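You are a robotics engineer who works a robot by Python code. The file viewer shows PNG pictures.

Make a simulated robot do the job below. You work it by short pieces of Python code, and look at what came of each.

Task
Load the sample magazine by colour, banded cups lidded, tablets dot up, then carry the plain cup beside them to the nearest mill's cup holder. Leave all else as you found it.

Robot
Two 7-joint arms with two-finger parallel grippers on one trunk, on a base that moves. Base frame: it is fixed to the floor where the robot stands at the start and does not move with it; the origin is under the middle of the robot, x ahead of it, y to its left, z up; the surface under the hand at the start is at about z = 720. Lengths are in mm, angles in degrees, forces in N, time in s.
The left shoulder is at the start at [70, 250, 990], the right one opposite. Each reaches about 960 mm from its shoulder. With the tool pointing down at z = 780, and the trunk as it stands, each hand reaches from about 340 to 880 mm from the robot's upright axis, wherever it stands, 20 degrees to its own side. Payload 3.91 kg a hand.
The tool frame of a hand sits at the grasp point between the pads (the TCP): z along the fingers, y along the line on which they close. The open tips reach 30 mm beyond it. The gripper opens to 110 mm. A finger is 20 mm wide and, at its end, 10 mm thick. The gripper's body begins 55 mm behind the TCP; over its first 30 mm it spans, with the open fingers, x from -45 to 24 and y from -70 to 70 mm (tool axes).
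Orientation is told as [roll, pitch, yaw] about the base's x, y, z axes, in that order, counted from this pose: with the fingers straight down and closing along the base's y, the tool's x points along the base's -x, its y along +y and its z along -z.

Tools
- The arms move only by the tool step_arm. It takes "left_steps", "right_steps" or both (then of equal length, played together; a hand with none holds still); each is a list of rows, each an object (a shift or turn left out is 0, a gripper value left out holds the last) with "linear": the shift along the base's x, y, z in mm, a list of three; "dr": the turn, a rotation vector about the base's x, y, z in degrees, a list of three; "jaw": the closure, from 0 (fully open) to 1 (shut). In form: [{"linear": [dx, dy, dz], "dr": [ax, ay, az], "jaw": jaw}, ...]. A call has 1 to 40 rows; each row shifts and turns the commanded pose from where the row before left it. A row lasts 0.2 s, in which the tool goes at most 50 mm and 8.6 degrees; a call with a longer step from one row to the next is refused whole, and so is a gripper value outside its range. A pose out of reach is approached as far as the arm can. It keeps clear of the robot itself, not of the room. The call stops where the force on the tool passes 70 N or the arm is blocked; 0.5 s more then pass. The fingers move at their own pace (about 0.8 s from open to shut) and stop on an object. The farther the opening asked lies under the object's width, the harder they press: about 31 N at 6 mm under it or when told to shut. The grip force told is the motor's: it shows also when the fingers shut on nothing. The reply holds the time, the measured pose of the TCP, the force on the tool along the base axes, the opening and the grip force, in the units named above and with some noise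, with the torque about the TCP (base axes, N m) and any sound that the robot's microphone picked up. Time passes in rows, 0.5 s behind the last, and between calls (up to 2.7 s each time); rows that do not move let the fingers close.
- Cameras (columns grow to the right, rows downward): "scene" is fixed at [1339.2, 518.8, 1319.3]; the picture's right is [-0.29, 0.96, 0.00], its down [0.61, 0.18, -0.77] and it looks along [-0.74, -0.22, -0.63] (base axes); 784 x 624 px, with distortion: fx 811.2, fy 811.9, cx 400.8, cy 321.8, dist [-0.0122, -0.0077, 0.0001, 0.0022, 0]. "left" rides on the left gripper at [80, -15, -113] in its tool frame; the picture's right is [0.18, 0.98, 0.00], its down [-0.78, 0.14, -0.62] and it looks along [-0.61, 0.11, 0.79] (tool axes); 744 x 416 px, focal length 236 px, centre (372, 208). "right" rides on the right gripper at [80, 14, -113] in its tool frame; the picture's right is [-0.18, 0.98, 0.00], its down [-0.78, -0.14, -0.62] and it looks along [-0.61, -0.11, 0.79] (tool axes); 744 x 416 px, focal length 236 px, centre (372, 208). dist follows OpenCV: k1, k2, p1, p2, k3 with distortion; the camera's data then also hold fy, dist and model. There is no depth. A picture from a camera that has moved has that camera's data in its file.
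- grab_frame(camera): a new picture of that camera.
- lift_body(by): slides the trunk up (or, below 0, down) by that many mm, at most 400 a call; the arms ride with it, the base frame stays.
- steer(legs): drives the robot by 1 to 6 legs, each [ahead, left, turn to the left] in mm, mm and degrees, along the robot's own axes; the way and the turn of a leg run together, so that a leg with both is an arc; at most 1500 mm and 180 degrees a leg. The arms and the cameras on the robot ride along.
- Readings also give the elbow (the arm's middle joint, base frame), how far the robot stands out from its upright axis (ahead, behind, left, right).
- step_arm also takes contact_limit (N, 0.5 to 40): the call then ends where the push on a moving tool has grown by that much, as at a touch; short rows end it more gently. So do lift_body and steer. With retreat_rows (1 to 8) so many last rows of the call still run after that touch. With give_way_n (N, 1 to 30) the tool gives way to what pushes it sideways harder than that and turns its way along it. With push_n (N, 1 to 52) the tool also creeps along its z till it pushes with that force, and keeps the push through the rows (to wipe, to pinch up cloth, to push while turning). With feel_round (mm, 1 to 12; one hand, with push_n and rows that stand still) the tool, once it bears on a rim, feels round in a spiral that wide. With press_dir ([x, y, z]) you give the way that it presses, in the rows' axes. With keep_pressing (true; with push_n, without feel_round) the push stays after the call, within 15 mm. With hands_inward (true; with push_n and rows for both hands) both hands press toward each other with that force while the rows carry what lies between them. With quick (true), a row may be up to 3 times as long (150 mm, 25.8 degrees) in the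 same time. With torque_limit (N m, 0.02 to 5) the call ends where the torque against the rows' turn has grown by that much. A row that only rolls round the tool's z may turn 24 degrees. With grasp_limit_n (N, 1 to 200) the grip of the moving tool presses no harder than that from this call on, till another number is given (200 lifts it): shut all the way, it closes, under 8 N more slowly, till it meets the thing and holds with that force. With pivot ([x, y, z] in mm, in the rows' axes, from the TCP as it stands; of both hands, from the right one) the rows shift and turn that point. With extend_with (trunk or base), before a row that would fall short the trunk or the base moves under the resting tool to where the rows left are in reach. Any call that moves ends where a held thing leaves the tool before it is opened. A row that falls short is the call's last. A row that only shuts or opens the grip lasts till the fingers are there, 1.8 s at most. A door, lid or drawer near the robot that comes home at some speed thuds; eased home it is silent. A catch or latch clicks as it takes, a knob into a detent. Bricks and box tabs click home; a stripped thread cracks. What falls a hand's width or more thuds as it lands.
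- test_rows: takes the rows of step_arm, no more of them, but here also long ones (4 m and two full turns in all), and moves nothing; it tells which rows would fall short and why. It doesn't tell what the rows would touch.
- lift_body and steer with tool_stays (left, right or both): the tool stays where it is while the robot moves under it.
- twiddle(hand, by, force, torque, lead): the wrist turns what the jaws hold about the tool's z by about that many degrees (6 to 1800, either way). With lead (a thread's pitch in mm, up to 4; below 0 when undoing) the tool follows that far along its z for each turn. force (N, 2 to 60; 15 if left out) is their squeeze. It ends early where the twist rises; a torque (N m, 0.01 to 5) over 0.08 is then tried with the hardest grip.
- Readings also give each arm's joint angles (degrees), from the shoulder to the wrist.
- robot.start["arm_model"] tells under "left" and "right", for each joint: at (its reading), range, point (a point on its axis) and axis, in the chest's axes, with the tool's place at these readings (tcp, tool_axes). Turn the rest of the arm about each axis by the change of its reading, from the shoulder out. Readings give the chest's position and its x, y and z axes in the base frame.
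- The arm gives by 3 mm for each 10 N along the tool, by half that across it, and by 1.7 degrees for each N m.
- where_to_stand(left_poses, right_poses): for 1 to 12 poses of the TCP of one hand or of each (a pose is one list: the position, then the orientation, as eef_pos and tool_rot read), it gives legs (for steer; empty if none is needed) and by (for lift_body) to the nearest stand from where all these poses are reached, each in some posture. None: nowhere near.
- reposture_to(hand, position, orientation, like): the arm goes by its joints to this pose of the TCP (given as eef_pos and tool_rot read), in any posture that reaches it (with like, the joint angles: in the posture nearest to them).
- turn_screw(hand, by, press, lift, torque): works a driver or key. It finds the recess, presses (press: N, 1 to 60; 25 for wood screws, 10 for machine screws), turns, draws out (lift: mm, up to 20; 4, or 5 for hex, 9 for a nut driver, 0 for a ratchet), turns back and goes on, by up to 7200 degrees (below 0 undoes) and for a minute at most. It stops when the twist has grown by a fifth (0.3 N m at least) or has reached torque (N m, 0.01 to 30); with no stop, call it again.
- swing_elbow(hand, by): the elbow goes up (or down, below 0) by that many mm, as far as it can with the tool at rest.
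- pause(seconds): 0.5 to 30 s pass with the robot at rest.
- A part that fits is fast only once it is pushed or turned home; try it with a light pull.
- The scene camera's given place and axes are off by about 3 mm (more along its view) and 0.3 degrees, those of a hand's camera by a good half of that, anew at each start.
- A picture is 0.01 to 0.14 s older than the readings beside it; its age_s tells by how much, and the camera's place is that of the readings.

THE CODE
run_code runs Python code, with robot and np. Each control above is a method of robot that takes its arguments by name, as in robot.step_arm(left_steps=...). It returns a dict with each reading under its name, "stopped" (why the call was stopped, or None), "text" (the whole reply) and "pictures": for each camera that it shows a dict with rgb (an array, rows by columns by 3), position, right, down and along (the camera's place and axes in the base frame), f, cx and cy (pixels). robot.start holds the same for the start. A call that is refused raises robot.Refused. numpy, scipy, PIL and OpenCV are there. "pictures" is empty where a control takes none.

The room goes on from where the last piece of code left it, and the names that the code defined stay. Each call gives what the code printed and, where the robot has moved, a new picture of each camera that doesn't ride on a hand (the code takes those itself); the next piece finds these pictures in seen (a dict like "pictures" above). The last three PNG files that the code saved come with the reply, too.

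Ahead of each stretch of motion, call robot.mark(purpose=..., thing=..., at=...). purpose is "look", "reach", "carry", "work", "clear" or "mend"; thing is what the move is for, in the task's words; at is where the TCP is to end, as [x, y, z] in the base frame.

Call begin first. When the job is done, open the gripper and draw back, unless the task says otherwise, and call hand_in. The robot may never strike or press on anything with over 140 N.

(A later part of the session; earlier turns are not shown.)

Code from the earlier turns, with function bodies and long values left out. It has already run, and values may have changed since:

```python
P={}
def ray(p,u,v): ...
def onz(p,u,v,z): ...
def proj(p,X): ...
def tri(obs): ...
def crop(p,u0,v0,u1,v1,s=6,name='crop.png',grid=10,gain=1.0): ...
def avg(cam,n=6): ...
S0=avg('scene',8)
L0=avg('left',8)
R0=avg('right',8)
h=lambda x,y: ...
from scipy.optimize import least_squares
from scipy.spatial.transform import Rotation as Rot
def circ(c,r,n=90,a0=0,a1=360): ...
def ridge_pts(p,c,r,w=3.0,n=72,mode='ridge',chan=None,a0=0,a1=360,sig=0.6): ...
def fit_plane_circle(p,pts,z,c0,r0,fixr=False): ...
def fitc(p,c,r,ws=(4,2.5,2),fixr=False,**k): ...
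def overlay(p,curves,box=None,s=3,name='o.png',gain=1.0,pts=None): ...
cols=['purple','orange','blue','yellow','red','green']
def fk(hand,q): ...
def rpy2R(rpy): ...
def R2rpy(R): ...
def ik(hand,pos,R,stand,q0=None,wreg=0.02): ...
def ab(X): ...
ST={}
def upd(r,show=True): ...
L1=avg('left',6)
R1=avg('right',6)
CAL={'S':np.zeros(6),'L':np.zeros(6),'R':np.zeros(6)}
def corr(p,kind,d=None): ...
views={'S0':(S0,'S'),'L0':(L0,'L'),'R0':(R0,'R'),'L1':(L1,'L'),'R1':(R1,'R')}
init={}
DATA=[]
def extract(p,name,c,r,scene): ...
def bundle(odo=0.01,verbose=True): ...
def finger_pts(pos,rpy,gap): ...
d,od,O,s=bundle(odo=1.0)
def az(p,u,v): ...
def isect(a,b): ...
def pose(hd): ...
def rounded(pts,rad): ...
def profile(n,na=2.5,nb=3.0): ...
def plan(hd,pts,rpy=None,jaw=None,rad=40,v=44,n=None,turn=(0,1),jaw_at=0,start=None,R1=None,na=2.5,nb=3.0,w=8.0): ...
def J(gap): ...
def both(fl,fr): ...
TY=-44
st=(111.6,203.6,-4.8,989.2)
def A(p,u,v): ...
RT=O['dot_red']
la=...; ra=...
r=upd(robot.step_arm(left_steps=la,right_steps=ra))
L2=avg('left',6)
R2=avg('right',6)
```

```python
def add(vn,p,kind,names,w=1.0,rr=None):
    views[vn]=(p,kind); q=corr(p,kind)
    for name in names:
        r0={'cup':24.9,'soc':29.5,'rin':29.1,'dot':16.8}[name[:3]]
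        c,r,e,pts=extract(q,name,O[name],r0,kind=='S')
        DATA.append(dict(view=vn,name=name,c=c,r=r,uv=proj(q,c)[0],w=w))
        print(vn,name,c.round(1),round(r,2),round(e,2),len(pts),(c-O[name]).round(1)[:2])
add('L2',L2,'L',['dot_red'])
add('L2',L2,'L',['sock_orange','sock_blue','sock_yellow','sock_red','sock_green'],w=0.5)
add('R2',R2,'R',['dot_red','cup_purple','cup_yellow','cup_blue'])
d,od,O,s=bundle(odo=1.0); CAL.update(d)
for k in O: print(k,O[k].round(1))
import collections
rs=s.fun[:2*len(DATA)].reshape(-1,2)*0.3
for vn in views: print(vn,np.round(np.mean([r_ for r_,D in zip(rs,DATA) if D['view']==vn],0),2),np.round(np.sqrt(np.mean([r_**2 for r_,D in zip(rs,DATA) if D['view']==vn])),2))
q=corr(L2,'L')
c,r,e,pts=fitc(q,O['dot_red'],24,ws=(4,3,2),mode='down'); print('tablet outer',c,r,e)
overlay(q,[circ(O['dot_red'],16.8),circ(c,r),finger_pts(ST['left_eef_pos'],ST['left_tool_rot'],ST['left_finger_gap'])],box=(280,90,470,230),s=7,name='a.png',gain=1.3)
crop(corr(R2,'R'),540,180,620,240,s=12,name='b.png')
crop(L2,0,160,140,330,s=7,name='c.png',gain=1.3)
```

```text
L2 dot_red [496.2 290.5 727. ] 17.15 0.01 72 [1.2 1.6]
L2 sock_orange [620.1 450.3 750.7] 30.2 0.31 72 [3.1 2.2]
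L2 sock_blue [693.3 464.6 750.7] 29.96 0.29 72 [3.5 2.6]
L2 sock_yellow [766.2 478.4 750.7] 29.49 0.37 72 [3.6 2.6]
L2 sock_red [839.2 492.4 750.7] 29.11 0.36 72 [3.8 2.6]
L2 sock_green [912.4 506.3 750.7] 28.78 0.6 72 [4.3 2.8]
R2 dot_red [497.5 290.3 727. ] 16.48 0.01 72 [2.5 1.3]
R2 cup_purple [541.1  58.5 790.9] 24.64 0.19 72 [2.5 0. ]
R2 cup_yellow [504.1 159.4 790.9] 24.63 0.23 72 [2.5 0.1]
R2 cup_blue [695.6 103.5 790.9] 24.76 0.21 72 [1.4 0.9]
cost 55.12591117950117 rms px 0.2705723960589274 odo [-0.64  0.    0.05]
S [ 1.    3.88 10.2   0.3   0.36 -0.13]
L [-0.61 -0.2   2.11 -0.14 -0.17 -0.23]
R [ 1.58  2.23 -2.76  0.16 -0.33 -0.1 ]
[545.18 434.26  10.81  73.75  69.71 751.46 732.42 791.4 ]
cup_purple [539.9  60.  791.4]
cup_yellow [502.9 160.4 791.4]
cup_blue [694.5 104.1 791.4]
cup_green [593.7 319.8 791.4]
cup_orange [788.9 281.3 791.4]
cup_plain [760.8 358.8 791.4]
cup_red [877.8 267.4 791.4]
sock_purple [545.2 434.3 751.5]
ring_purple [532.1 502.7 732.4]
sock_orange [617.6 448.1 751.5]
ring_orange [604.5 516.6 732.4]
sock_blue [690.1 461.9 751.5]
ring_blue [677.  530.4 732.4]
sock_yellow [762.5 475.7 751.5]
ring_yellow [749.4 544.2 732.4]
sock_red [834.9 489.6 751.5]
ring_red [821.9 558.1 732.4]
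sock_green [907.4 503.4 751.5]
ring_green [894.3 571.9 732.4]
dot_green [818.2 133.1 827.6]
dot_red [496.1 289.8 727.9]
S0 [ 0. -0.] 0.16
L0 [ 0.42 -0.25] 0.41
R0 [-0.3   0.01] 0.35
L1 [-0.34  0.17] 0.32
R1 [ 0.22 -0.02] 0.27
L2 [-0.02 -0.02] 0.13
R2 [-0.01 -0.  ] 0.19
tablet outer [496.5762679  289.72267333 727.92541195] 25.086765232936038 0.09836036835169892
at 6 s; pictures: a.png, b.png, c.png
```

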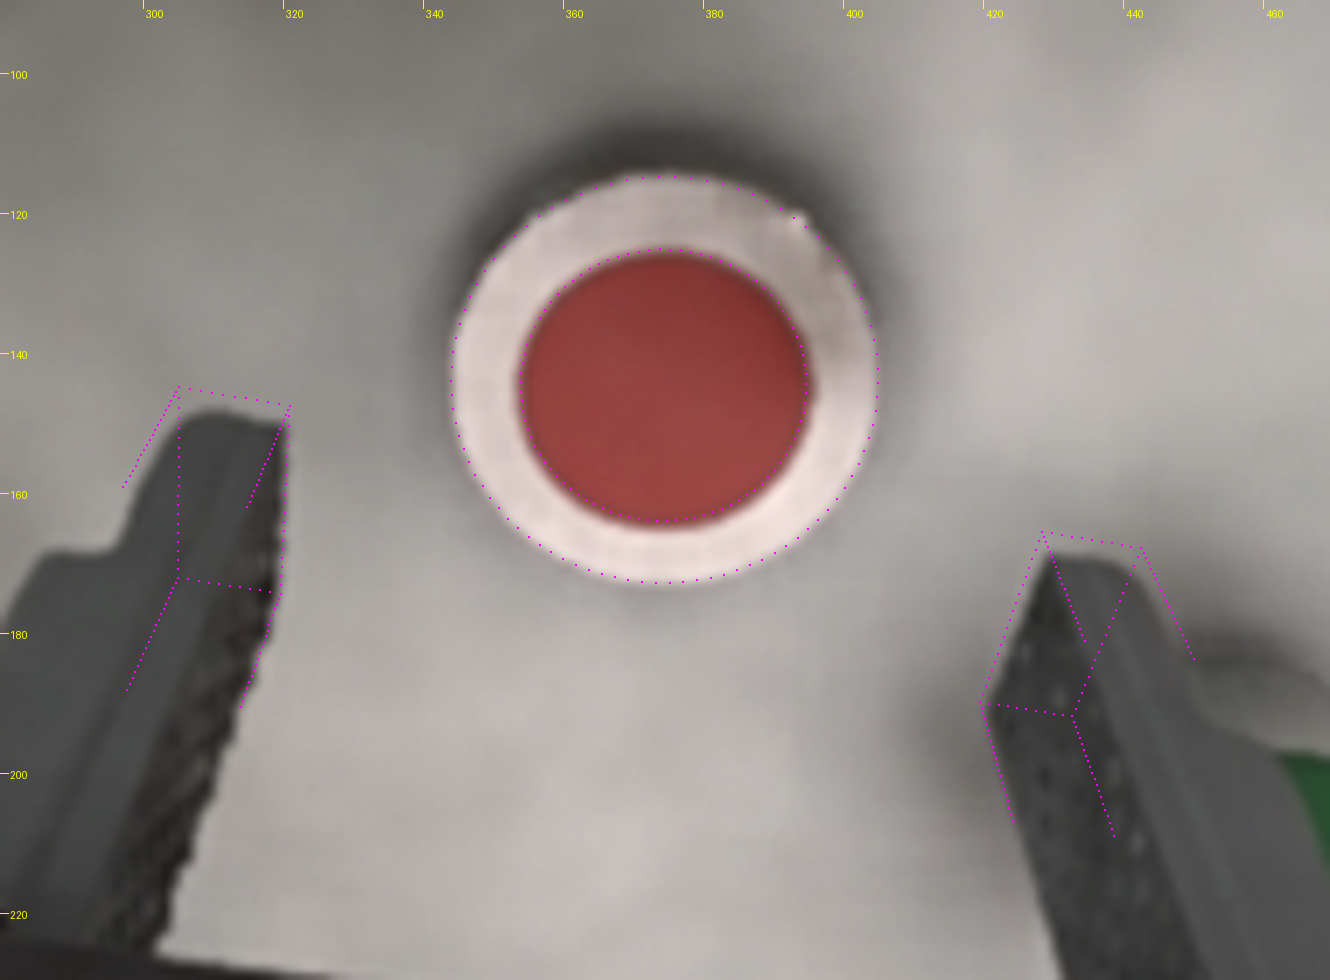

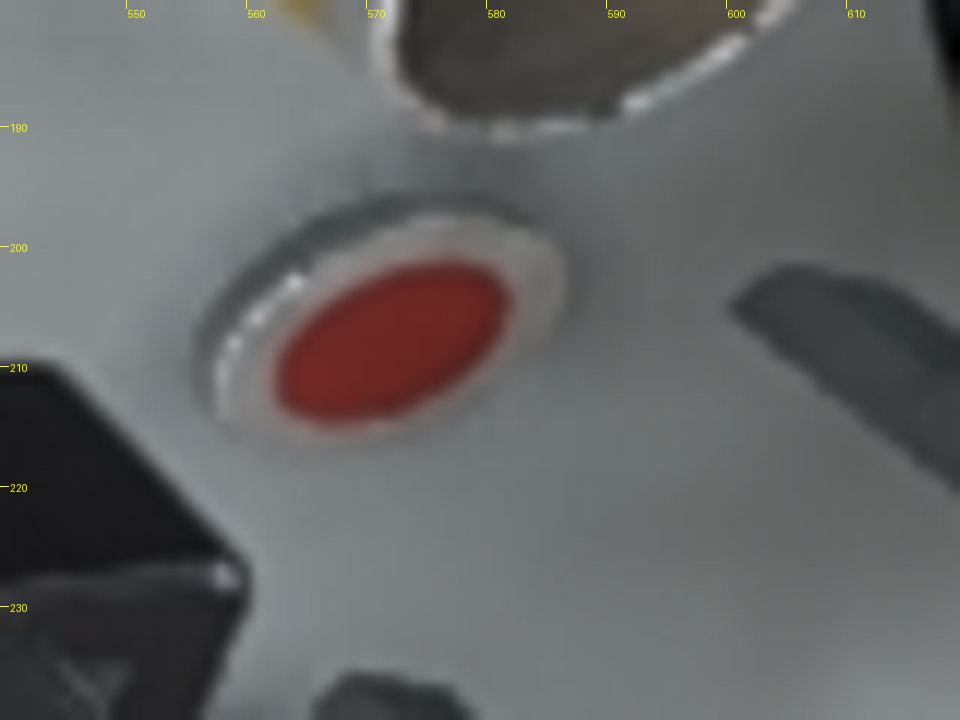

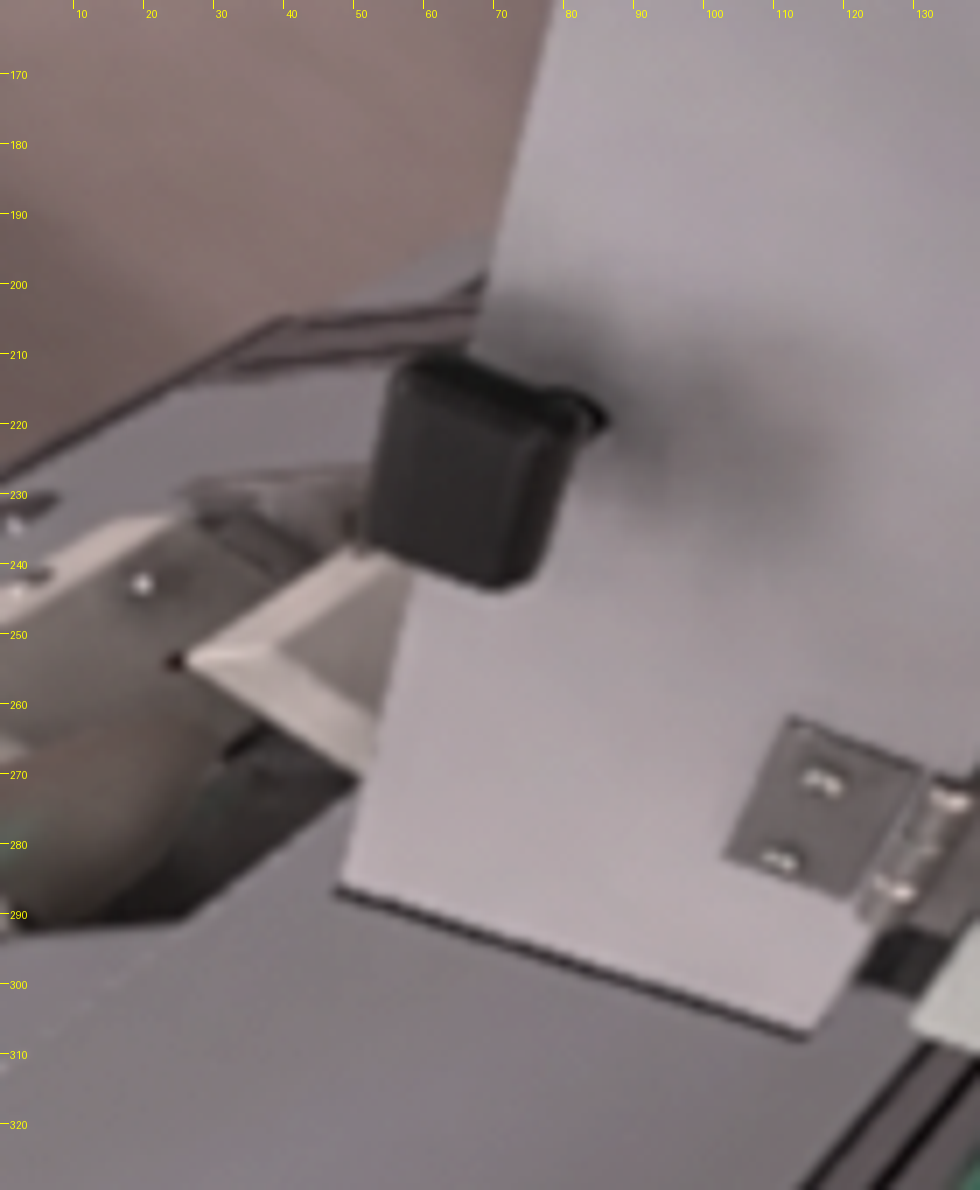

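```python
def tool_from_cam(p,kind):
    # nominal mount, from the start readings
    hd='left' if kind=='L' else 'right'; p0=P[hd]
    R0_=rpy2R(robot.start[hd+'_tool_rot']); t0=np.array(robot.start[hd+'_eef_pos'])
    Rc0=np.array([p0['right'],p0['down'],p0['along']]).T
    return R0_.T@Rc0, R0_.T@(p0['position']-t0)
def camtool(kind):
    # a virtual picture in the tool frame
    Rc,tc=MOUNT[kind]
    return dict(position=tc,right=Rc[:,0],down=Rc[:,1],along=Rc[:,2],f=236.2,cx=372.,cy=208.)
MOUNT={k:tool_from_cam(None,k) for k in 'LR'}
print(MOUNT)
views['L0t']=None; del views['L0t']
FD=[('L',[9,-55.8,30],(291.2,145.8)),('L',[-9,-55.8,30],(291.7,170.3)),('L',[9,55.8,30],(455.2,173.2)),('L',[-9,55.8,30],(444.2,195.3)),
    ('L',[9,-36.7,30],(320.4,150.2)),('L',[9,36.7,30],(429.8,168.8)),('L',[-9,36.7,30],(420.5,190.6)),
    ('R',[9,-55.8,30],(240+315/6-.5,120+318/6-.5)),('R',[-9,-55.8,30],(240+373/6-.5,120+452/6-.5)),('R',[9,55.8,30],(240+1290/6-.5,120+157/6-.5))]
for kind,X,uv in FD: print(kind,X,(proj(corr(camtool(kind),kind),X)[0]-uv).round(1),(proj(camtool(kind),X)[0]-uv).round(1))
Sq=corr(S0,'S')
def z_on_cyl(p,c,r,u,v):
    d=ray(p,u,v); o=np.array(p['position']); e=o[:2]-np.array(c[:2]); a=d[:2]@d[:2]; b=2*e@d[:2]; cc=e@e-r*r
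    t=(-b-np.sqrt(b*b-4*a*cc))/(2*a); return (o+t*d)[2]
c=O['dot_green']
print('tablets',[round(z_on_cyl(Sq,c,25,u,v),1) for u,v in [(159,333.7),(161,340.6),(162.5,347.5),(164,354.3),(165.5,360.8),(166.5,367.2)]])
print('lids',[round(z_on_cyl(Sq,c,29,u,v),1) for u,v in [(166,370.5),(167,378.5),(169,386.5),(171,394.5),(172.5,402),(174,409.7),(176,417)]])
for k,(u,v) in {'orange':(324,423.8),'plain':(406,421),'red':(275.5,488),'blue':(208,333.3)}.items(): print(k,z_on_cyl(Sq,O['cup_'+k],25,u,v).round(1))
crop(S0,470,490,690,620,s=7,name='a.png',gain=1.2)
```

```text
{'L': (array([[ 0.17849833, -0.77532684, -0.60577649],
       [ 0.9839    ,  0.1414    ,  0.109     ],
       [ 0.00111154, -0.61555414,  0.78814392]]), array([  79.19902164,  -15.        , -113.96194527])), 'R': (array([[-0.18141511, -0.77457712, -0.60588324],
       [ 0.98337533, -0.14560284, -0.10820447],
       [-0.00444928, -0.61534833,  0.78822624]]), array([  79.9711482 ,   15.34240803, -113.71484499]))}
L [9, -55.8, 30] [-0.3 -1.5] [-1.1 -0.1]
L [-9, -55.8, 30] [ 0.  -1.2] [-0.7 -0.1]
L [9, 55.8, 30] [ 2.4 -0.5] [-0.5 -0.1]
L [-9, 55.8, 30] [ 3.5 -1.3] [ 1.  -1.1]
L [9, -36.7, 30] [ 0.9 -0.8] [-0.2  0.5]
L [9, 36.7, 30] [ 1.  -0.7] [-1.5 -0.1]
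L [-9, 36.7, 30] [ 2.1 -0.6] [-0.2 -0.3]
R [9, -55.8, 30] [-2.4  0.2] [-3.1  2.2]
R [-9, -55.8, 30] [-2.7 -1.4] [-3.2  0.8]
R [9, 55.8, 30] [-3.9 -0.5] [-1.6  1.1]
tablets [np.float64(827.7), np.float64(819.3), np.float64(810.8), np.float64(802.3), np.float64(794.0), np.float64(785.8)]
lids [np.float64(785.2), np.float64(774.8), np.float64(764.2), np.float64(753.4), np.float64(743.1), np.float64(732.4), np.float64(722.0)]
orange 723.6
plain 722.9
red 723.4
blue 722.9
at 6 s; pictures: a.png
```

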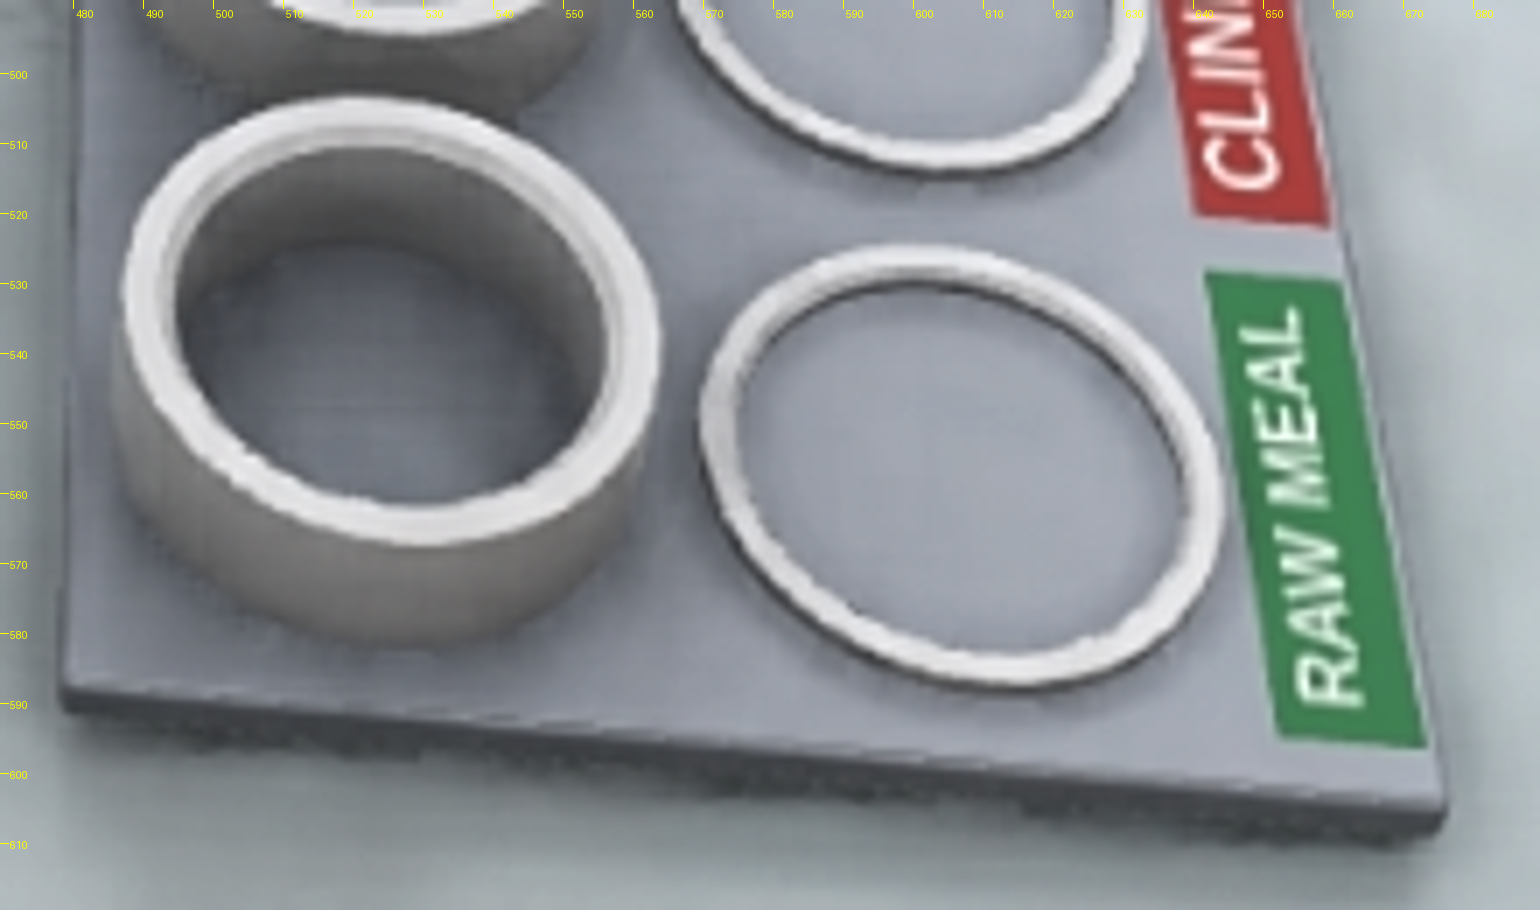

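```python
MS={'L':[],'R':[]}
def mount_sample(kind,p,pos,rpy):
    R_=rpy2R(rpy); Rc=np.array([p['right'],p['down'],p['along']]).T
    MS[kind].append((R_.T@Rc,R_.T@(p['position']-np.array(pos))))
mount_sample('L',L0,robot.start['left_eef_pos'],robot.start['left_tool_rot']); mount_sample('R',R0,robot.start['right_eef_pos'],robot.start['right_tool_rot'])
mount_sample('L',L1,[580.1,624.1,954.0],[-0.1,0.2,-4.7]); mount_sample('R',R1,[694.6,191.6,968.4],[-0.2,0.2,-4.7])
mount_sample('L',L2,ST['left_eef_pos'],ST['left_tool_rot']); mount_sample('R',R2,ST['right_eef_pos'],ST['right_tool_rot'])
for k in 'LR':
    for Rm,t in MS[k]: print(k,t.round(2),np.degrees(Rot.from_matrix(Rm@MS[k][0][0].T).as_rotvec()).round(2))
tgt=np.array([496.3,289.9])
p0,_=pose('left')
rows=plan('left',[[tgt[0],tgt[1],757]],[0,0,TY],v=25)
r=upd(robot.step_arm(left_steps=rows))
L3=avg('left',4); mount_sample('L',L3,ST['left_eef_pos'],ST['left_tool_rot'])
q=corr(L3,'L'); c,rr,e,pts=fitc(q,O['dot_red'],17,ws=(4,3,2),mode='down',chan=(2,-1,-1)); print(c,rr,e)
overlay(q,[circ(O['dot_red'],17.1),finger_pts(ST['left_eef_pos'],ST['left_tool_rot'],ST['left_finger_gap'])],box=(280,90,470,230),s=6,name='a.png',gain=1.3)
```

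```text
L [  79.2   -15.   -113.96] [ 0.  0. -0.]
L [  80.71  -14.33 -114.89] [-0.01 -0.   -0.02]
L [  79.18  -13.96 -114.74] [-0.15 -0.    0.18]
R [  79.97   15.34 -113.71] [ 0.  0. -0.]
R [  78.5    13.66 -111.58] [ 0.22 -0.1  -0.17]
R [  76.99   14.91 -112.22] [ 0.13  0.04 -0.41]
t 6.4 stopped: None
  left [493.6, 288.9, 756.8] [0.0, 0.0, -44.0] F [0.0, 0.4, 0.4] gap 71.9 0.1 elb [531.1, 656.8, 926.6]
  right [729.9, -85.8, 975.4] [0.4, -0.2, 69.7] F [0.2, 0.3, 0.2] gap 110.0 0.1 elb [452.7, -311.9, 1070.3]
[496.8946686  289.92985687 727.92541195] 16.84271678537396 0.06514729570417721
at 6 s; pictures: scene, a.png
```

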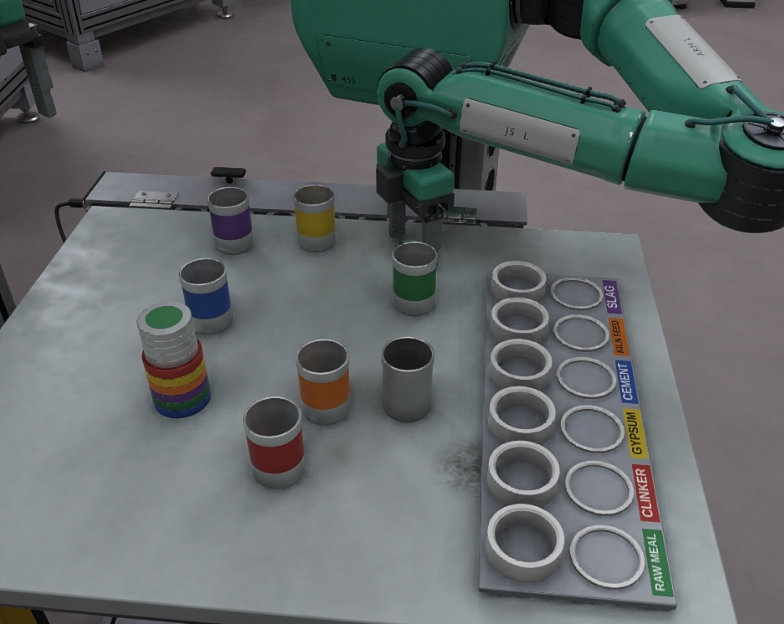

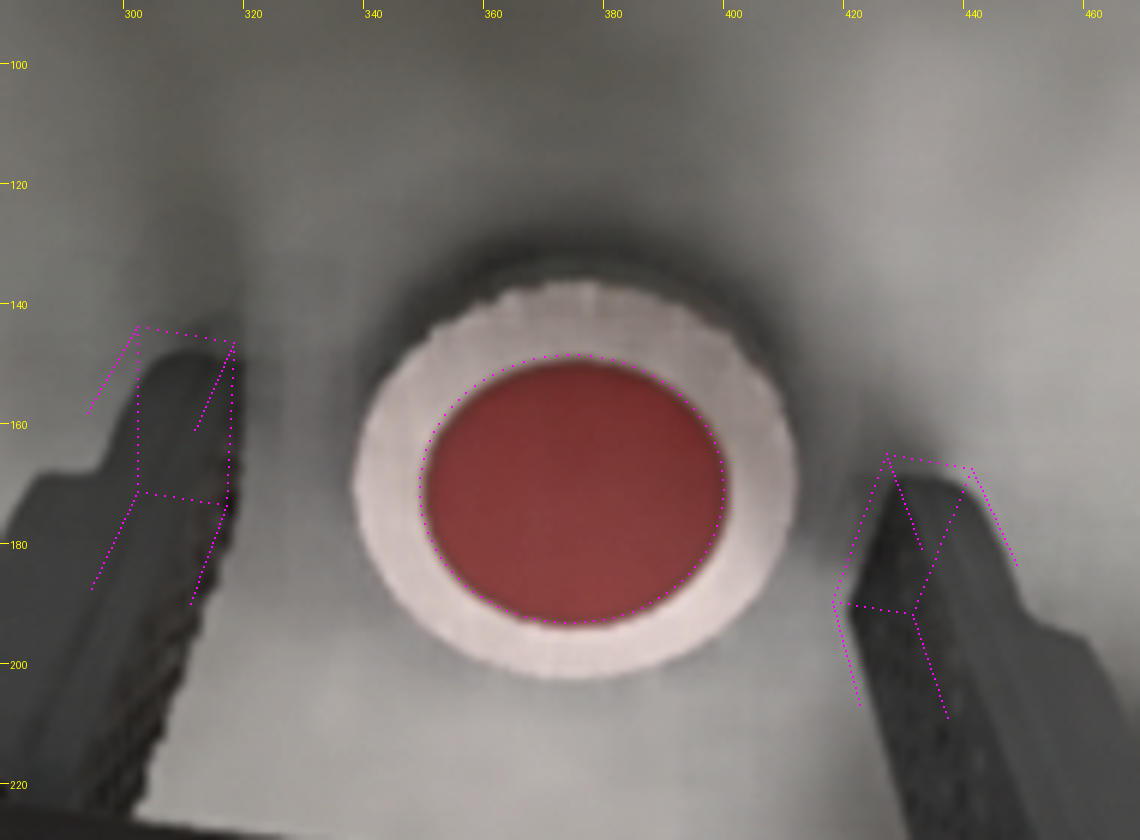

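```python
fr=[robot.grab_frame(camera='left') for i in range(8)]
print(fr[0]['text'],fr[0]['taken'])
for f in fr:
    p=f['pictures']['left']; print(p['position'],p['right'],p['along'],p['age_s'])
print(L3['position'],MS['L'][-1][1])
```

```text
taken 
[428.5 334.4 870.2] [ 0.5556  0.8314 -0.001 ] [ 0.5117 -0.3429 -0.7877] 0.101
[428.5 334.4 870.2] [ 0.5556  0.8314 -0.001 ] [ 0.5117 -0.3429 -0.7877] 0.101
[428.5 334.4 870.2] [ 0.5556  0.8314 -0.001 ] [ 0.5117 -0.3429 -0.7877] 0.101
[428.5 334.4 870.2] [ 0.5556  0.8314 -0.001 ] [ 0.5117 -0.3429 -0.7877] 0.101
[428.5 334.4 870.2] [ 0.5556  0.8314 -0.001 ] [ 0.5117 -0.3429 -0.7877] 0.101
[428.5 334.4 870.2] [ 0.5556  0.8314 -0.001 ] [ 0.5117 -0.3429 -0.7877] 0.101
[428.5 334.4 870.2] [ 0.5556  0.8314 -0.001 ] [ 0.5117 -0.3429 -0.7877] 0.101
[428.5 334.4 870.2] [ 0.5556  0.8314 -0.001 ] [ 0.5117 -0.3429 -0.7877] 0.101
[428.5 334.4 870.2] [  78.43597686  -12.492299   -113.4       ]
at 6 s; pictures: none, as the robot has not moved
```

```python
MOUNT={'L':(Rot.from_matrix(np.array([m[0] for m in MS['L']])).mean().as_matrix(),np.array([80,-14.6,-113.2])),
       'R':(Rot.from_matrix(np.array([m[0] for m in MS['R']])).mean().as_matrix(),np.array([80,14.4,-113.2]))}
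print(MOUNT['L'][0].round(4),MOUNT['R'][0].round(4))
def toolpose(p,kind):
    Rc=np.array([p['right'],p['down'],p['along']]).T; U,_,Vt=np.linalg.svd(Rc); Rc=U@Vt
    Rt=Rc@MOUNT[kind][0].T
    return np.array(p['position'])-Rt@MOUNT[kind][1],Rt
for p,k in [(L0,'L'),(L1,'L'),(L2,'L'),(L3,'L'),(R0,'R'),(R1,'R'),(R2,'R')]:
    t,Rt=toolpose(p,k); print(k,t.round(1),R2rpy(Rt).round(2))
def pose(hd):
    p=robot.grab_frame(camera=hd)['pictures'][hd]; return toolpose(p,hd[0].upper())
print(pose('right')[0])
for kind in 'LR':
    views[kind+'0t']=(camtool(kind),kind)
import inspect
DATA=[D for D in DATA if not D['view'].endswith('t')]
for kind,X,uv in FD: DATA.append(dict(view=kind+'0t',X=np.array(X,float),uv=np.array(uv),w=0.4))
views['L3']=(L3,'L'); DATA.append(dict(view='L3',name='dot_red',uv=proj(q,c)[0],w=1.0))
def bundle(verbose=True,extra=None,tz=None):
    cupn=[k for k in init if k.startswith('cup')]; others=[k for k in init if k.startswith('dot')]
    vs=[v for v in views if not v.endswith('t') and views[v][1]!='S']
    def unpack(x):
        d={'S':x[0:6],'L':x[6:12],'R':x[12:18]}; o={}
        i=18; zc=x[i]; i+=1
        for k in cupn: o[k]=np.array([x[i],x[i+1],zc]); i+=2
        x0,y0,ang,pit,off,zs,zr=x[i:i+7]; i+=7
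        a=np.array([np.cos(np.radians(ang)),np.sin(np.radians(ang))]); b=np.array([-a[1],a[0]])
        for j,k in enumerate(cols):
            s=np.array([x0,y0])+a*pit*j
            o['sock_'+k]=np.r_[s,zs]; o['ring_'+k]=np.r_[s+b*off,zr]
        for k in others: o[k]=x[i:i+3]; i+=3
        vd={v:x[i+6*j:i+6*j+6] for j,v in enumerate(vs)}
        return d,vd,o,(x0,y0,ang,pit,off,zs,zr,zc)
    x0=np.r_[np.zeros(18),790,np.concatenate([O[k][:2] for k in cupn]),544,433,11,74.2,70,750,731,np.concatenate([O.get(k,init[k][0]) for k in others]),np.zeros(6*len(vs))]
    def f(x):
        d,vd,o,_=unpack(x); res=[]
        cv={vn:corr(p,kind,d[kind]+vd.get(vn,0)) for vn,(p,kind) in views.items()}
        for D in DATA:
            X=o[D['name']] if 'name' in D else D['X']
            res.extend((proj(cv[D['view']],X)[0]-D['uv'])*D['w']/0.25)
        res.extend(d['S']/[3,3,6,.3,.3,.3]); res.extend(d['L']/[1.7,1.7,2.5,.2,.2,.2]); res.extend(d['R']/[1.7,1.7,2.5,.2,.2,.2])
        for v in vs: res.extend(vd[v]/[SIGP,SIGP,SIGP,SIGR,SIGR,SIGR])
        if tz is not None: res.append((o['dot_red'][2]-tz-8.6)/0.3); res.append((o['dot_green'][2]-tz-106.2)/0.7)
        else: res.append((o['dot_green'][2]-o['dot_red'][2]-97.6)/0.7)
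        return np.array(res)
    s=least_squares(f,x0,loss='soft_l1',f_scale=2.0)
    d,vd,o,g=unpack(s.x)
    if verbose:
        print('cost',round(s.cost,1),'rms px',(np.sqrt(np.mean(s.fun[:2*len(DATA)]**2))*0.25).round(2))
        for k in d: print(k,d[k].round(2))
        for k in vd: print(' ',k,vd[k].round(2))
        print(np.round(g,2),o['dot_red'].round(1),o['dot_green'].round(1))
    return d,vd,o,s
for SIGP,SIGR in[(0.05,0.01),(1.0,0.1),(0.4,0.04)]:
    d,vd,O_,s=bundle()
O=O_; CAL.update(d)
```

```text
[[ 1.777e-01 -7.753e-01 -6.060e-01]
 [ 9.841e-01  1.403e-01  1.091e-01]
 [ 5.000e-04 -6.158e-01  7.879e-01]] [[-0.1781 -0.7749 -0.6065]
 [ 0.984  -0.1418 -0.1078]
 [-0.0025 -0.616   0.7878]]
L [435.4 460.2 955.8] [-0.04  0.11  0.05]
L [579.4 624.5 955.7] [-0.14  0.21 -4.63]
L [496.2 289.4 801.4] [  0.11  -0.09 -44.13]
L [496.2 289.3 757. ] [-3.000e-02 -2.000e-02 -4.399e+01]
R [586.1  39.4 968.3] [-0.08  0.12 -0.09]
R [696.2 190.5 966.9] [-0.31  0.12 -4.72]
R [730.8 -84.8 974.8] [ 0.19 -0.14 69.71]
[730.50769645 -85.32180204 975.63143388]
cost 82.4 rms px 0.22
S [-0.59  3.18  8.16  0.31  0.45 -0.19]
L [-0.52  0.11  0.59 -0.21 -0.15 -0.2 ]
R [ 0.31  2.14 -3.66  0.1  -0.16  0.03]
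  L0 [ 0.04  0.    0.02 -0.    0.02  0.  ]
  R0 [-0.03  0.03  0.07 -0.01 -0.09 -0.  ]
  L1 [-0.04  0.01 -0.02 -0.   -0.01 -0.  ]
  R1 [ 0.04 -0.01 -0.05  0.01  0.03  0.  ]
  L2 [ 0.   -0.02  0.01  0.   -0.   -0.  ]
  R2 [ 0.01 -0.   -0.01  0.    0.   -0.  ]
  L3 [-0.01  0.    0.   -0.   -0.   -0.  ]
[545.42 434.25  10.78  73.87  69.81 753.03 734.18 792.45] [496.3 290.3 729.9] [818.3 132.3 828.6]
cost 26.0 rms px 0.12
S [ 0.21  1.71  8.63  0.25  0.41 -0.32]
L [-0.78  0.6  -0.13 -0.09 -0.04 -0.12]
R [-0.74  1.77 -2.5   0.13  0.01  0.01]
  L0 [ 0.15  0.33  0.01 -0.02  0.01  0.01]
  R0 [ 0.16  0.57  0.69 -0.02 -0.02 -0.08]
  L1 [-0.63  0.39  0.17 -0.01 -0.05  0.04]
  R1 [ 0.24  0.11 -1.51  0.05 -0.    0.05]
  L2 [-0.28 -0.86  0.54  0.   -0.   -0.03]
  R2 [-0.03  0.33 -0.15 -0.01  0.05  0.01]
  L3 [-0.48 -0.57 -0.07  0.02 -0.01 -0.  ]
[545.01 434.18  10.89  73.75  69.81 753.39 734.93 792.38] [495.5 290.5 730. ] [817.7 132.3 828.3]
cost 36.4 rms px 0.14
S [ 0.07  2.    8.32  0.26  0.42 -0.3 ]
L [-0.7   0.38  0.15 -0.14 -0.09 -0.15]
R [-0.57  1.92 -2.88  0.11 -0.02  0.  ]
  L0 [ 0.24  0.21  0.01 -0.01  0.02  0.01]
  R0 [-0.04  0.31  0.82 -0.02 -0.03 -0.04]
  L1 [-0.46  0.2   0.02 -0.01 -0.02  0.01]
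  R1 [ 0.19 -0.   -1.01  0.02  0.02  0.03]
  L2 [-0.08 -0.49  0.22  0.01 -0.01 -0.02]
  R2 [ 0.04  0.12 -0.11 -0.01  0.01  0.01]
  L3 [-0.28 -0.27 -0.03  0.01 -0.01 -0.  ]
[545.14 434.14  10.88  73.78  69.84 753.3  734.75 792.36] [495.8 290.4 730. ] [818.  132.3 828.4]
at 6 s; pictures: none, as the robot has not moved
```

```python
def snap(hd='left'):
    p=robot.grab_frame(camera=hd)['pictures'][hd]; k=hd[0].upper()
    q=corr(p,k); q['tool'],q['Rtool']=toolpose(p,k); q['raw']=p
    return q
q=snap()
c,rr,e,pts=fitc(q,O['dot_red'],17,ws=(4,3,2),mode='down',chan=(2,-1,-1)); dlt=c-q['tool']; print(c,rr,dlt)
rows=[{'linear':[dlt[0],dlt[1],-2]}]+[{'linear':[0,0,-1.5]}]*6
r=upd(robot.step_arm(left_steps=rows,contact_limit=3)); print(r['text'][:200])
q=snap(); print(q['tool'])
c,rr,e,pts=fitc(q,O['dot_red'],17,ws=(4,3,2),mode='down',chan=(2,-1,-1)); print(c,rr,c-q['tool'])
crop(q,280,90,470,230,s=6,name='a.png',gain=1.3)
```

```text
[496.29733771 290.53062084 729.95150137] 16.840279468268424 [  0.10644387   1.25846842 -27.07243992]
t 8.6 stopped: stopped in row 7 (left hand): the force on the tool changed by as much as was asked; the commanded pose now lies on the row's line, as far along as the tool got
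  left [494.0, 288.2, 749.9] [0.0, -0.1, -44.0] F [-0.7, 0.5, -0.3] gap 71.9 0.0 elb [528.0, 659.6, 919.2]
  right [730.0, -85.9, 975.2] [0.4, -0.2, 69.7] F [0.3, -0.7, 0.7] gap 110.0 0.0 elb [452.1, -315.7, 1069.0]
time_s: 8.6
left_eef_pos: [494.0, 288.2, 749.9]
left_tool_rot: [0.0, -0.1, -44.0]
left_wrist_force: [-0.7, 0.5, -0.3]
left_torque: [0.04, 0.0, -0.01]
left_finger_gap: 71.9
left_finger_force: 0.0
left_
[495.05906087 289.24273373 750.73643752]
[494.89961486 290.60453997 729.95150137] 16.92374118466715 [ -0.159446     1.36180625 -20.78493615]
at 9 s; pictures: scene, a.png
```

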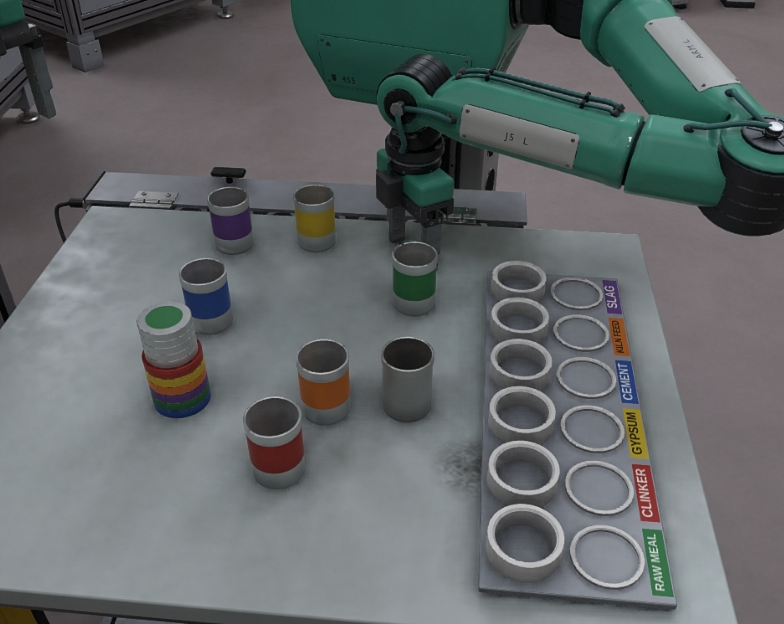

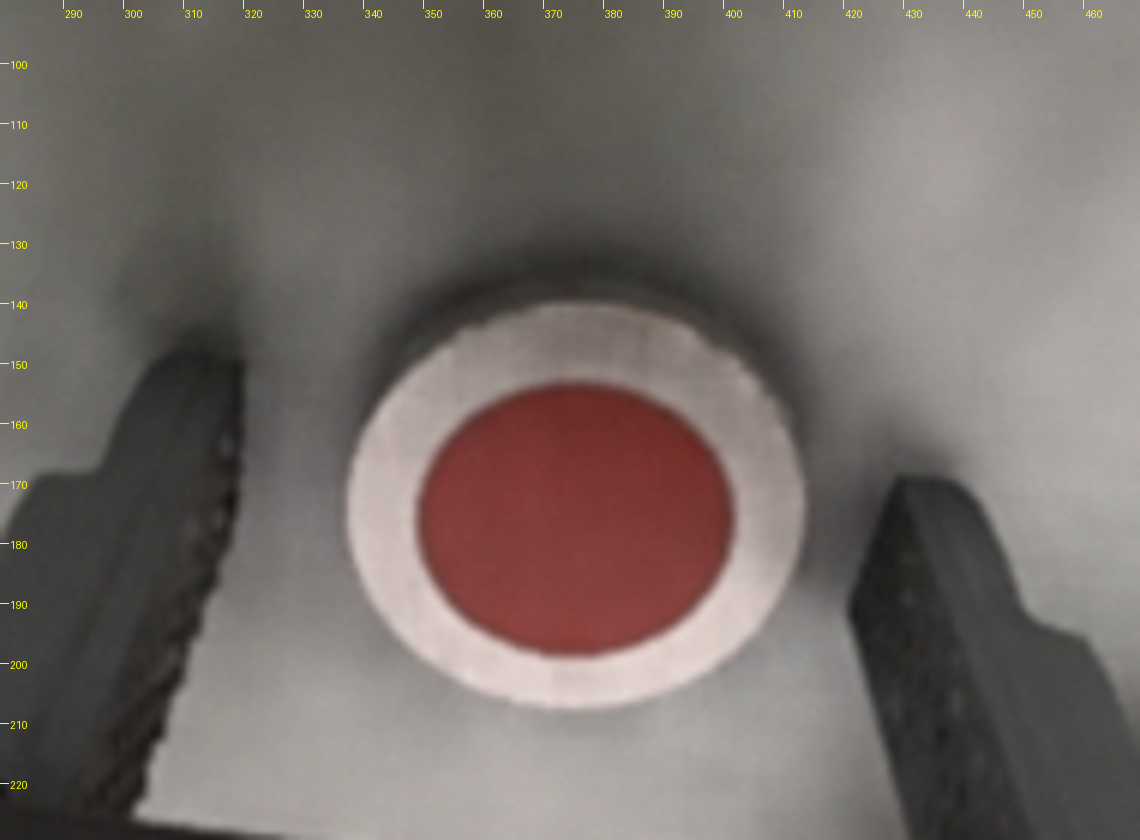

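```python
d,vd,O,s=bundle(tz=720.2); CAL.update(d)
CH={'red':(2,-1,-1),'green':(-1,2,-1),'blue':(-1,-1,2),'yellow':(1,1,-2),'orange':(2,0,-2),'purple':(1,-2,1)}
def dot3d(q,c0,col,R=17.0):
    c,r,e,pts=fitc(q,c0,R,ws=(6,3,2),mode='down',chan=CH[col])
    o=np.array(q['position']); return o+(c-o)*R/r,e,len(pts)
robot.mark(purpose='reach',thing='red tablet',at=[495.5,290.5,753])
r=upd(robot.step_arm(left_steps=[{'linear':[0,1.2,3.0],'jaw':J(60)},{'jaw':J(44)}],grasp_limit_n=18))
q=snap(); c,e,n=dot3d(q,O['dot_red'],'red'); print(c,e,n,'in tool',q['Rtool'].T@(c-q['tool']))
crop(q,280,90,470,230,s=5,name='a.png',gain=1.3)
```

```text
cost 37.8 rms px 0.14
S [-0.09  2.64  8.16  0.26  0.42 -0.3 ]
L [-0.72  0.31  0.55 -0.13 -0.09 -0.15]
R [-0.54  1.86 -2.52  0.12 -0.04 -0.01]
  L0 [ 0.25  0.16  0.05 -0.01  0.02  0.01]
  R0 [-0.08  0.34  0.86 -0.03 -0.02 -0.04]
  L1 [-0.39  0.19  0.08 -0.01 -0.02  0.01]
  R1 [ 0.24  0.02 -0.9   0.02  0.02  0.04]
  L2 [-0.09 -0.59  0.28  0.01 -0.01 -0.02]
  R2 [-0.03  0.   -0.07  0.01  0.    0.  ]
  L3 [-0.3  -0.42 -0.05  0.01 -0.01 -0.  ]
[545.32 434.16  10.88  73.82  69.87 752.64 734.08 791.72] [496.1 290.2 728.8] [818.3 132.1 827.8]
t 9.8 stopped: None
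  left [494.0, 292.0, 753.8] [-0.1, 0.1, -44.1] F [0.8, -0.5, 1.2] gap 50.6 18.6 elb [526.3, 662.1, 918.8]
  right [729.9, -86.0, 975.3] [0.3, -0.2, 69.5] F [0.5, -0.6, -0.7] gap 110.0 0.1 elb [452.1, -315.7, 1069.0]
[496.15566971 290.73916785 729.2699494 ] 0.008061954505498292 72 in tool [-1.02091214 -0.27748022 25.2065605 ]
at 10 s; pictures: scene, a.png
```

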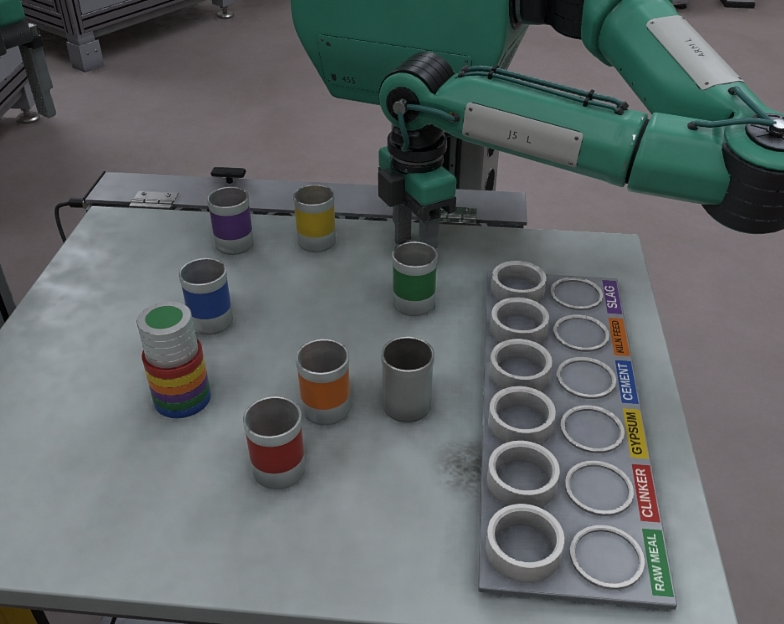

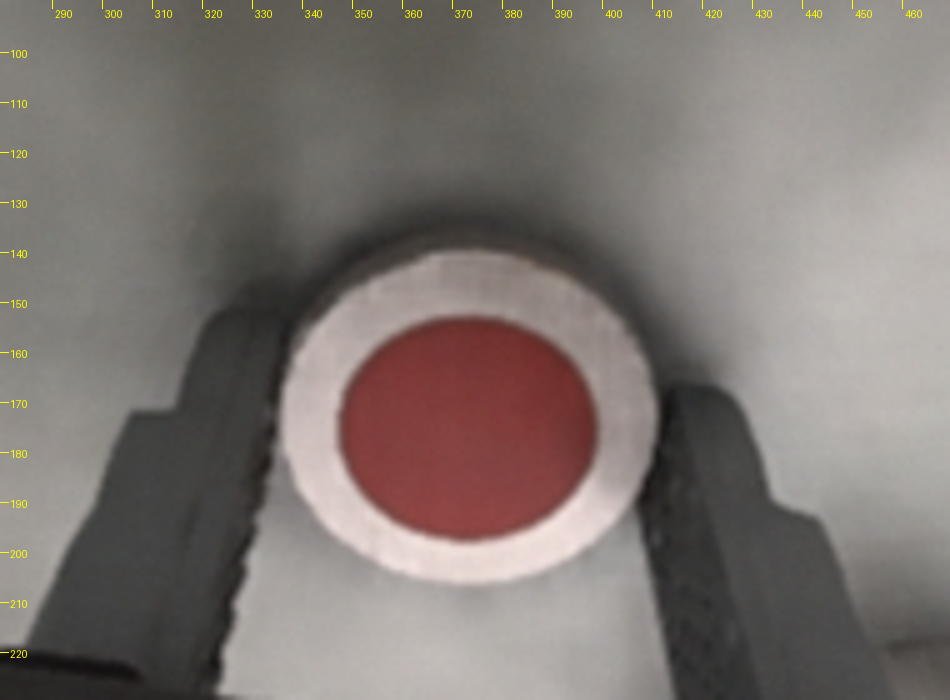

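```python
p0,R_=pose('left'); T=O['ring_red']
rows=plan('left',[[p0[0],p0[1],850],[T[0]-60,T[1]-50,845],[T[0],T[1],815],[T[0],T[1],788]],[0,0,TY],rad=[45,60,25])
robot.mark(purpose='carry',thing='red tablet',at=[T[0],T[1],764])
r=upd(robot.step_arm(left_steps=rows)); print(len(rows),r['left_joint angles'],r['chest position'])
q=snap(); c,e,n=dot3d(q,q['tool']+q['Rtool']@[-1,0,25],'red'); print(q['tool'],R2rpy(q['Rtool']),'in tool',q['Rtool'].T@(c-q['tool']))
overlay(q,[circ(O[k+'_'+j],29.3) for k in('ring','sock') for j in cols],box=(150,0,600,260),s=3,name='a.png',gain=1.2)
```

```text
t 13.8 stopped: None
  left [822.4, 557.5, 786.1] [0.1, 0.0, -44.1] F [0.1, -0.2, -0.4] gap 50.6 18.0 elb [484.5, 721.7, 954.2]
  right [730.1, -85.3, 975.4] [0.3, -0.2, 69.5] F [0.8, -0.7, 0.0] gap 110.0 0.1 elb [452.2, -314.4, 1069.1]
15 [82.1, 51.3, -78.7, 76.7, 83.8, -93.5, -14.8] [112.3, 200.8, 988.1]
[822.13200193 558.2931941  785.54014857] [ 1.20901320e-01 -6.50880310e-03 -4.41684859e+01] in tool [-1.00723406 -0.25536304 25.06825491]
at 14 s; pictures: scene, a.png
```

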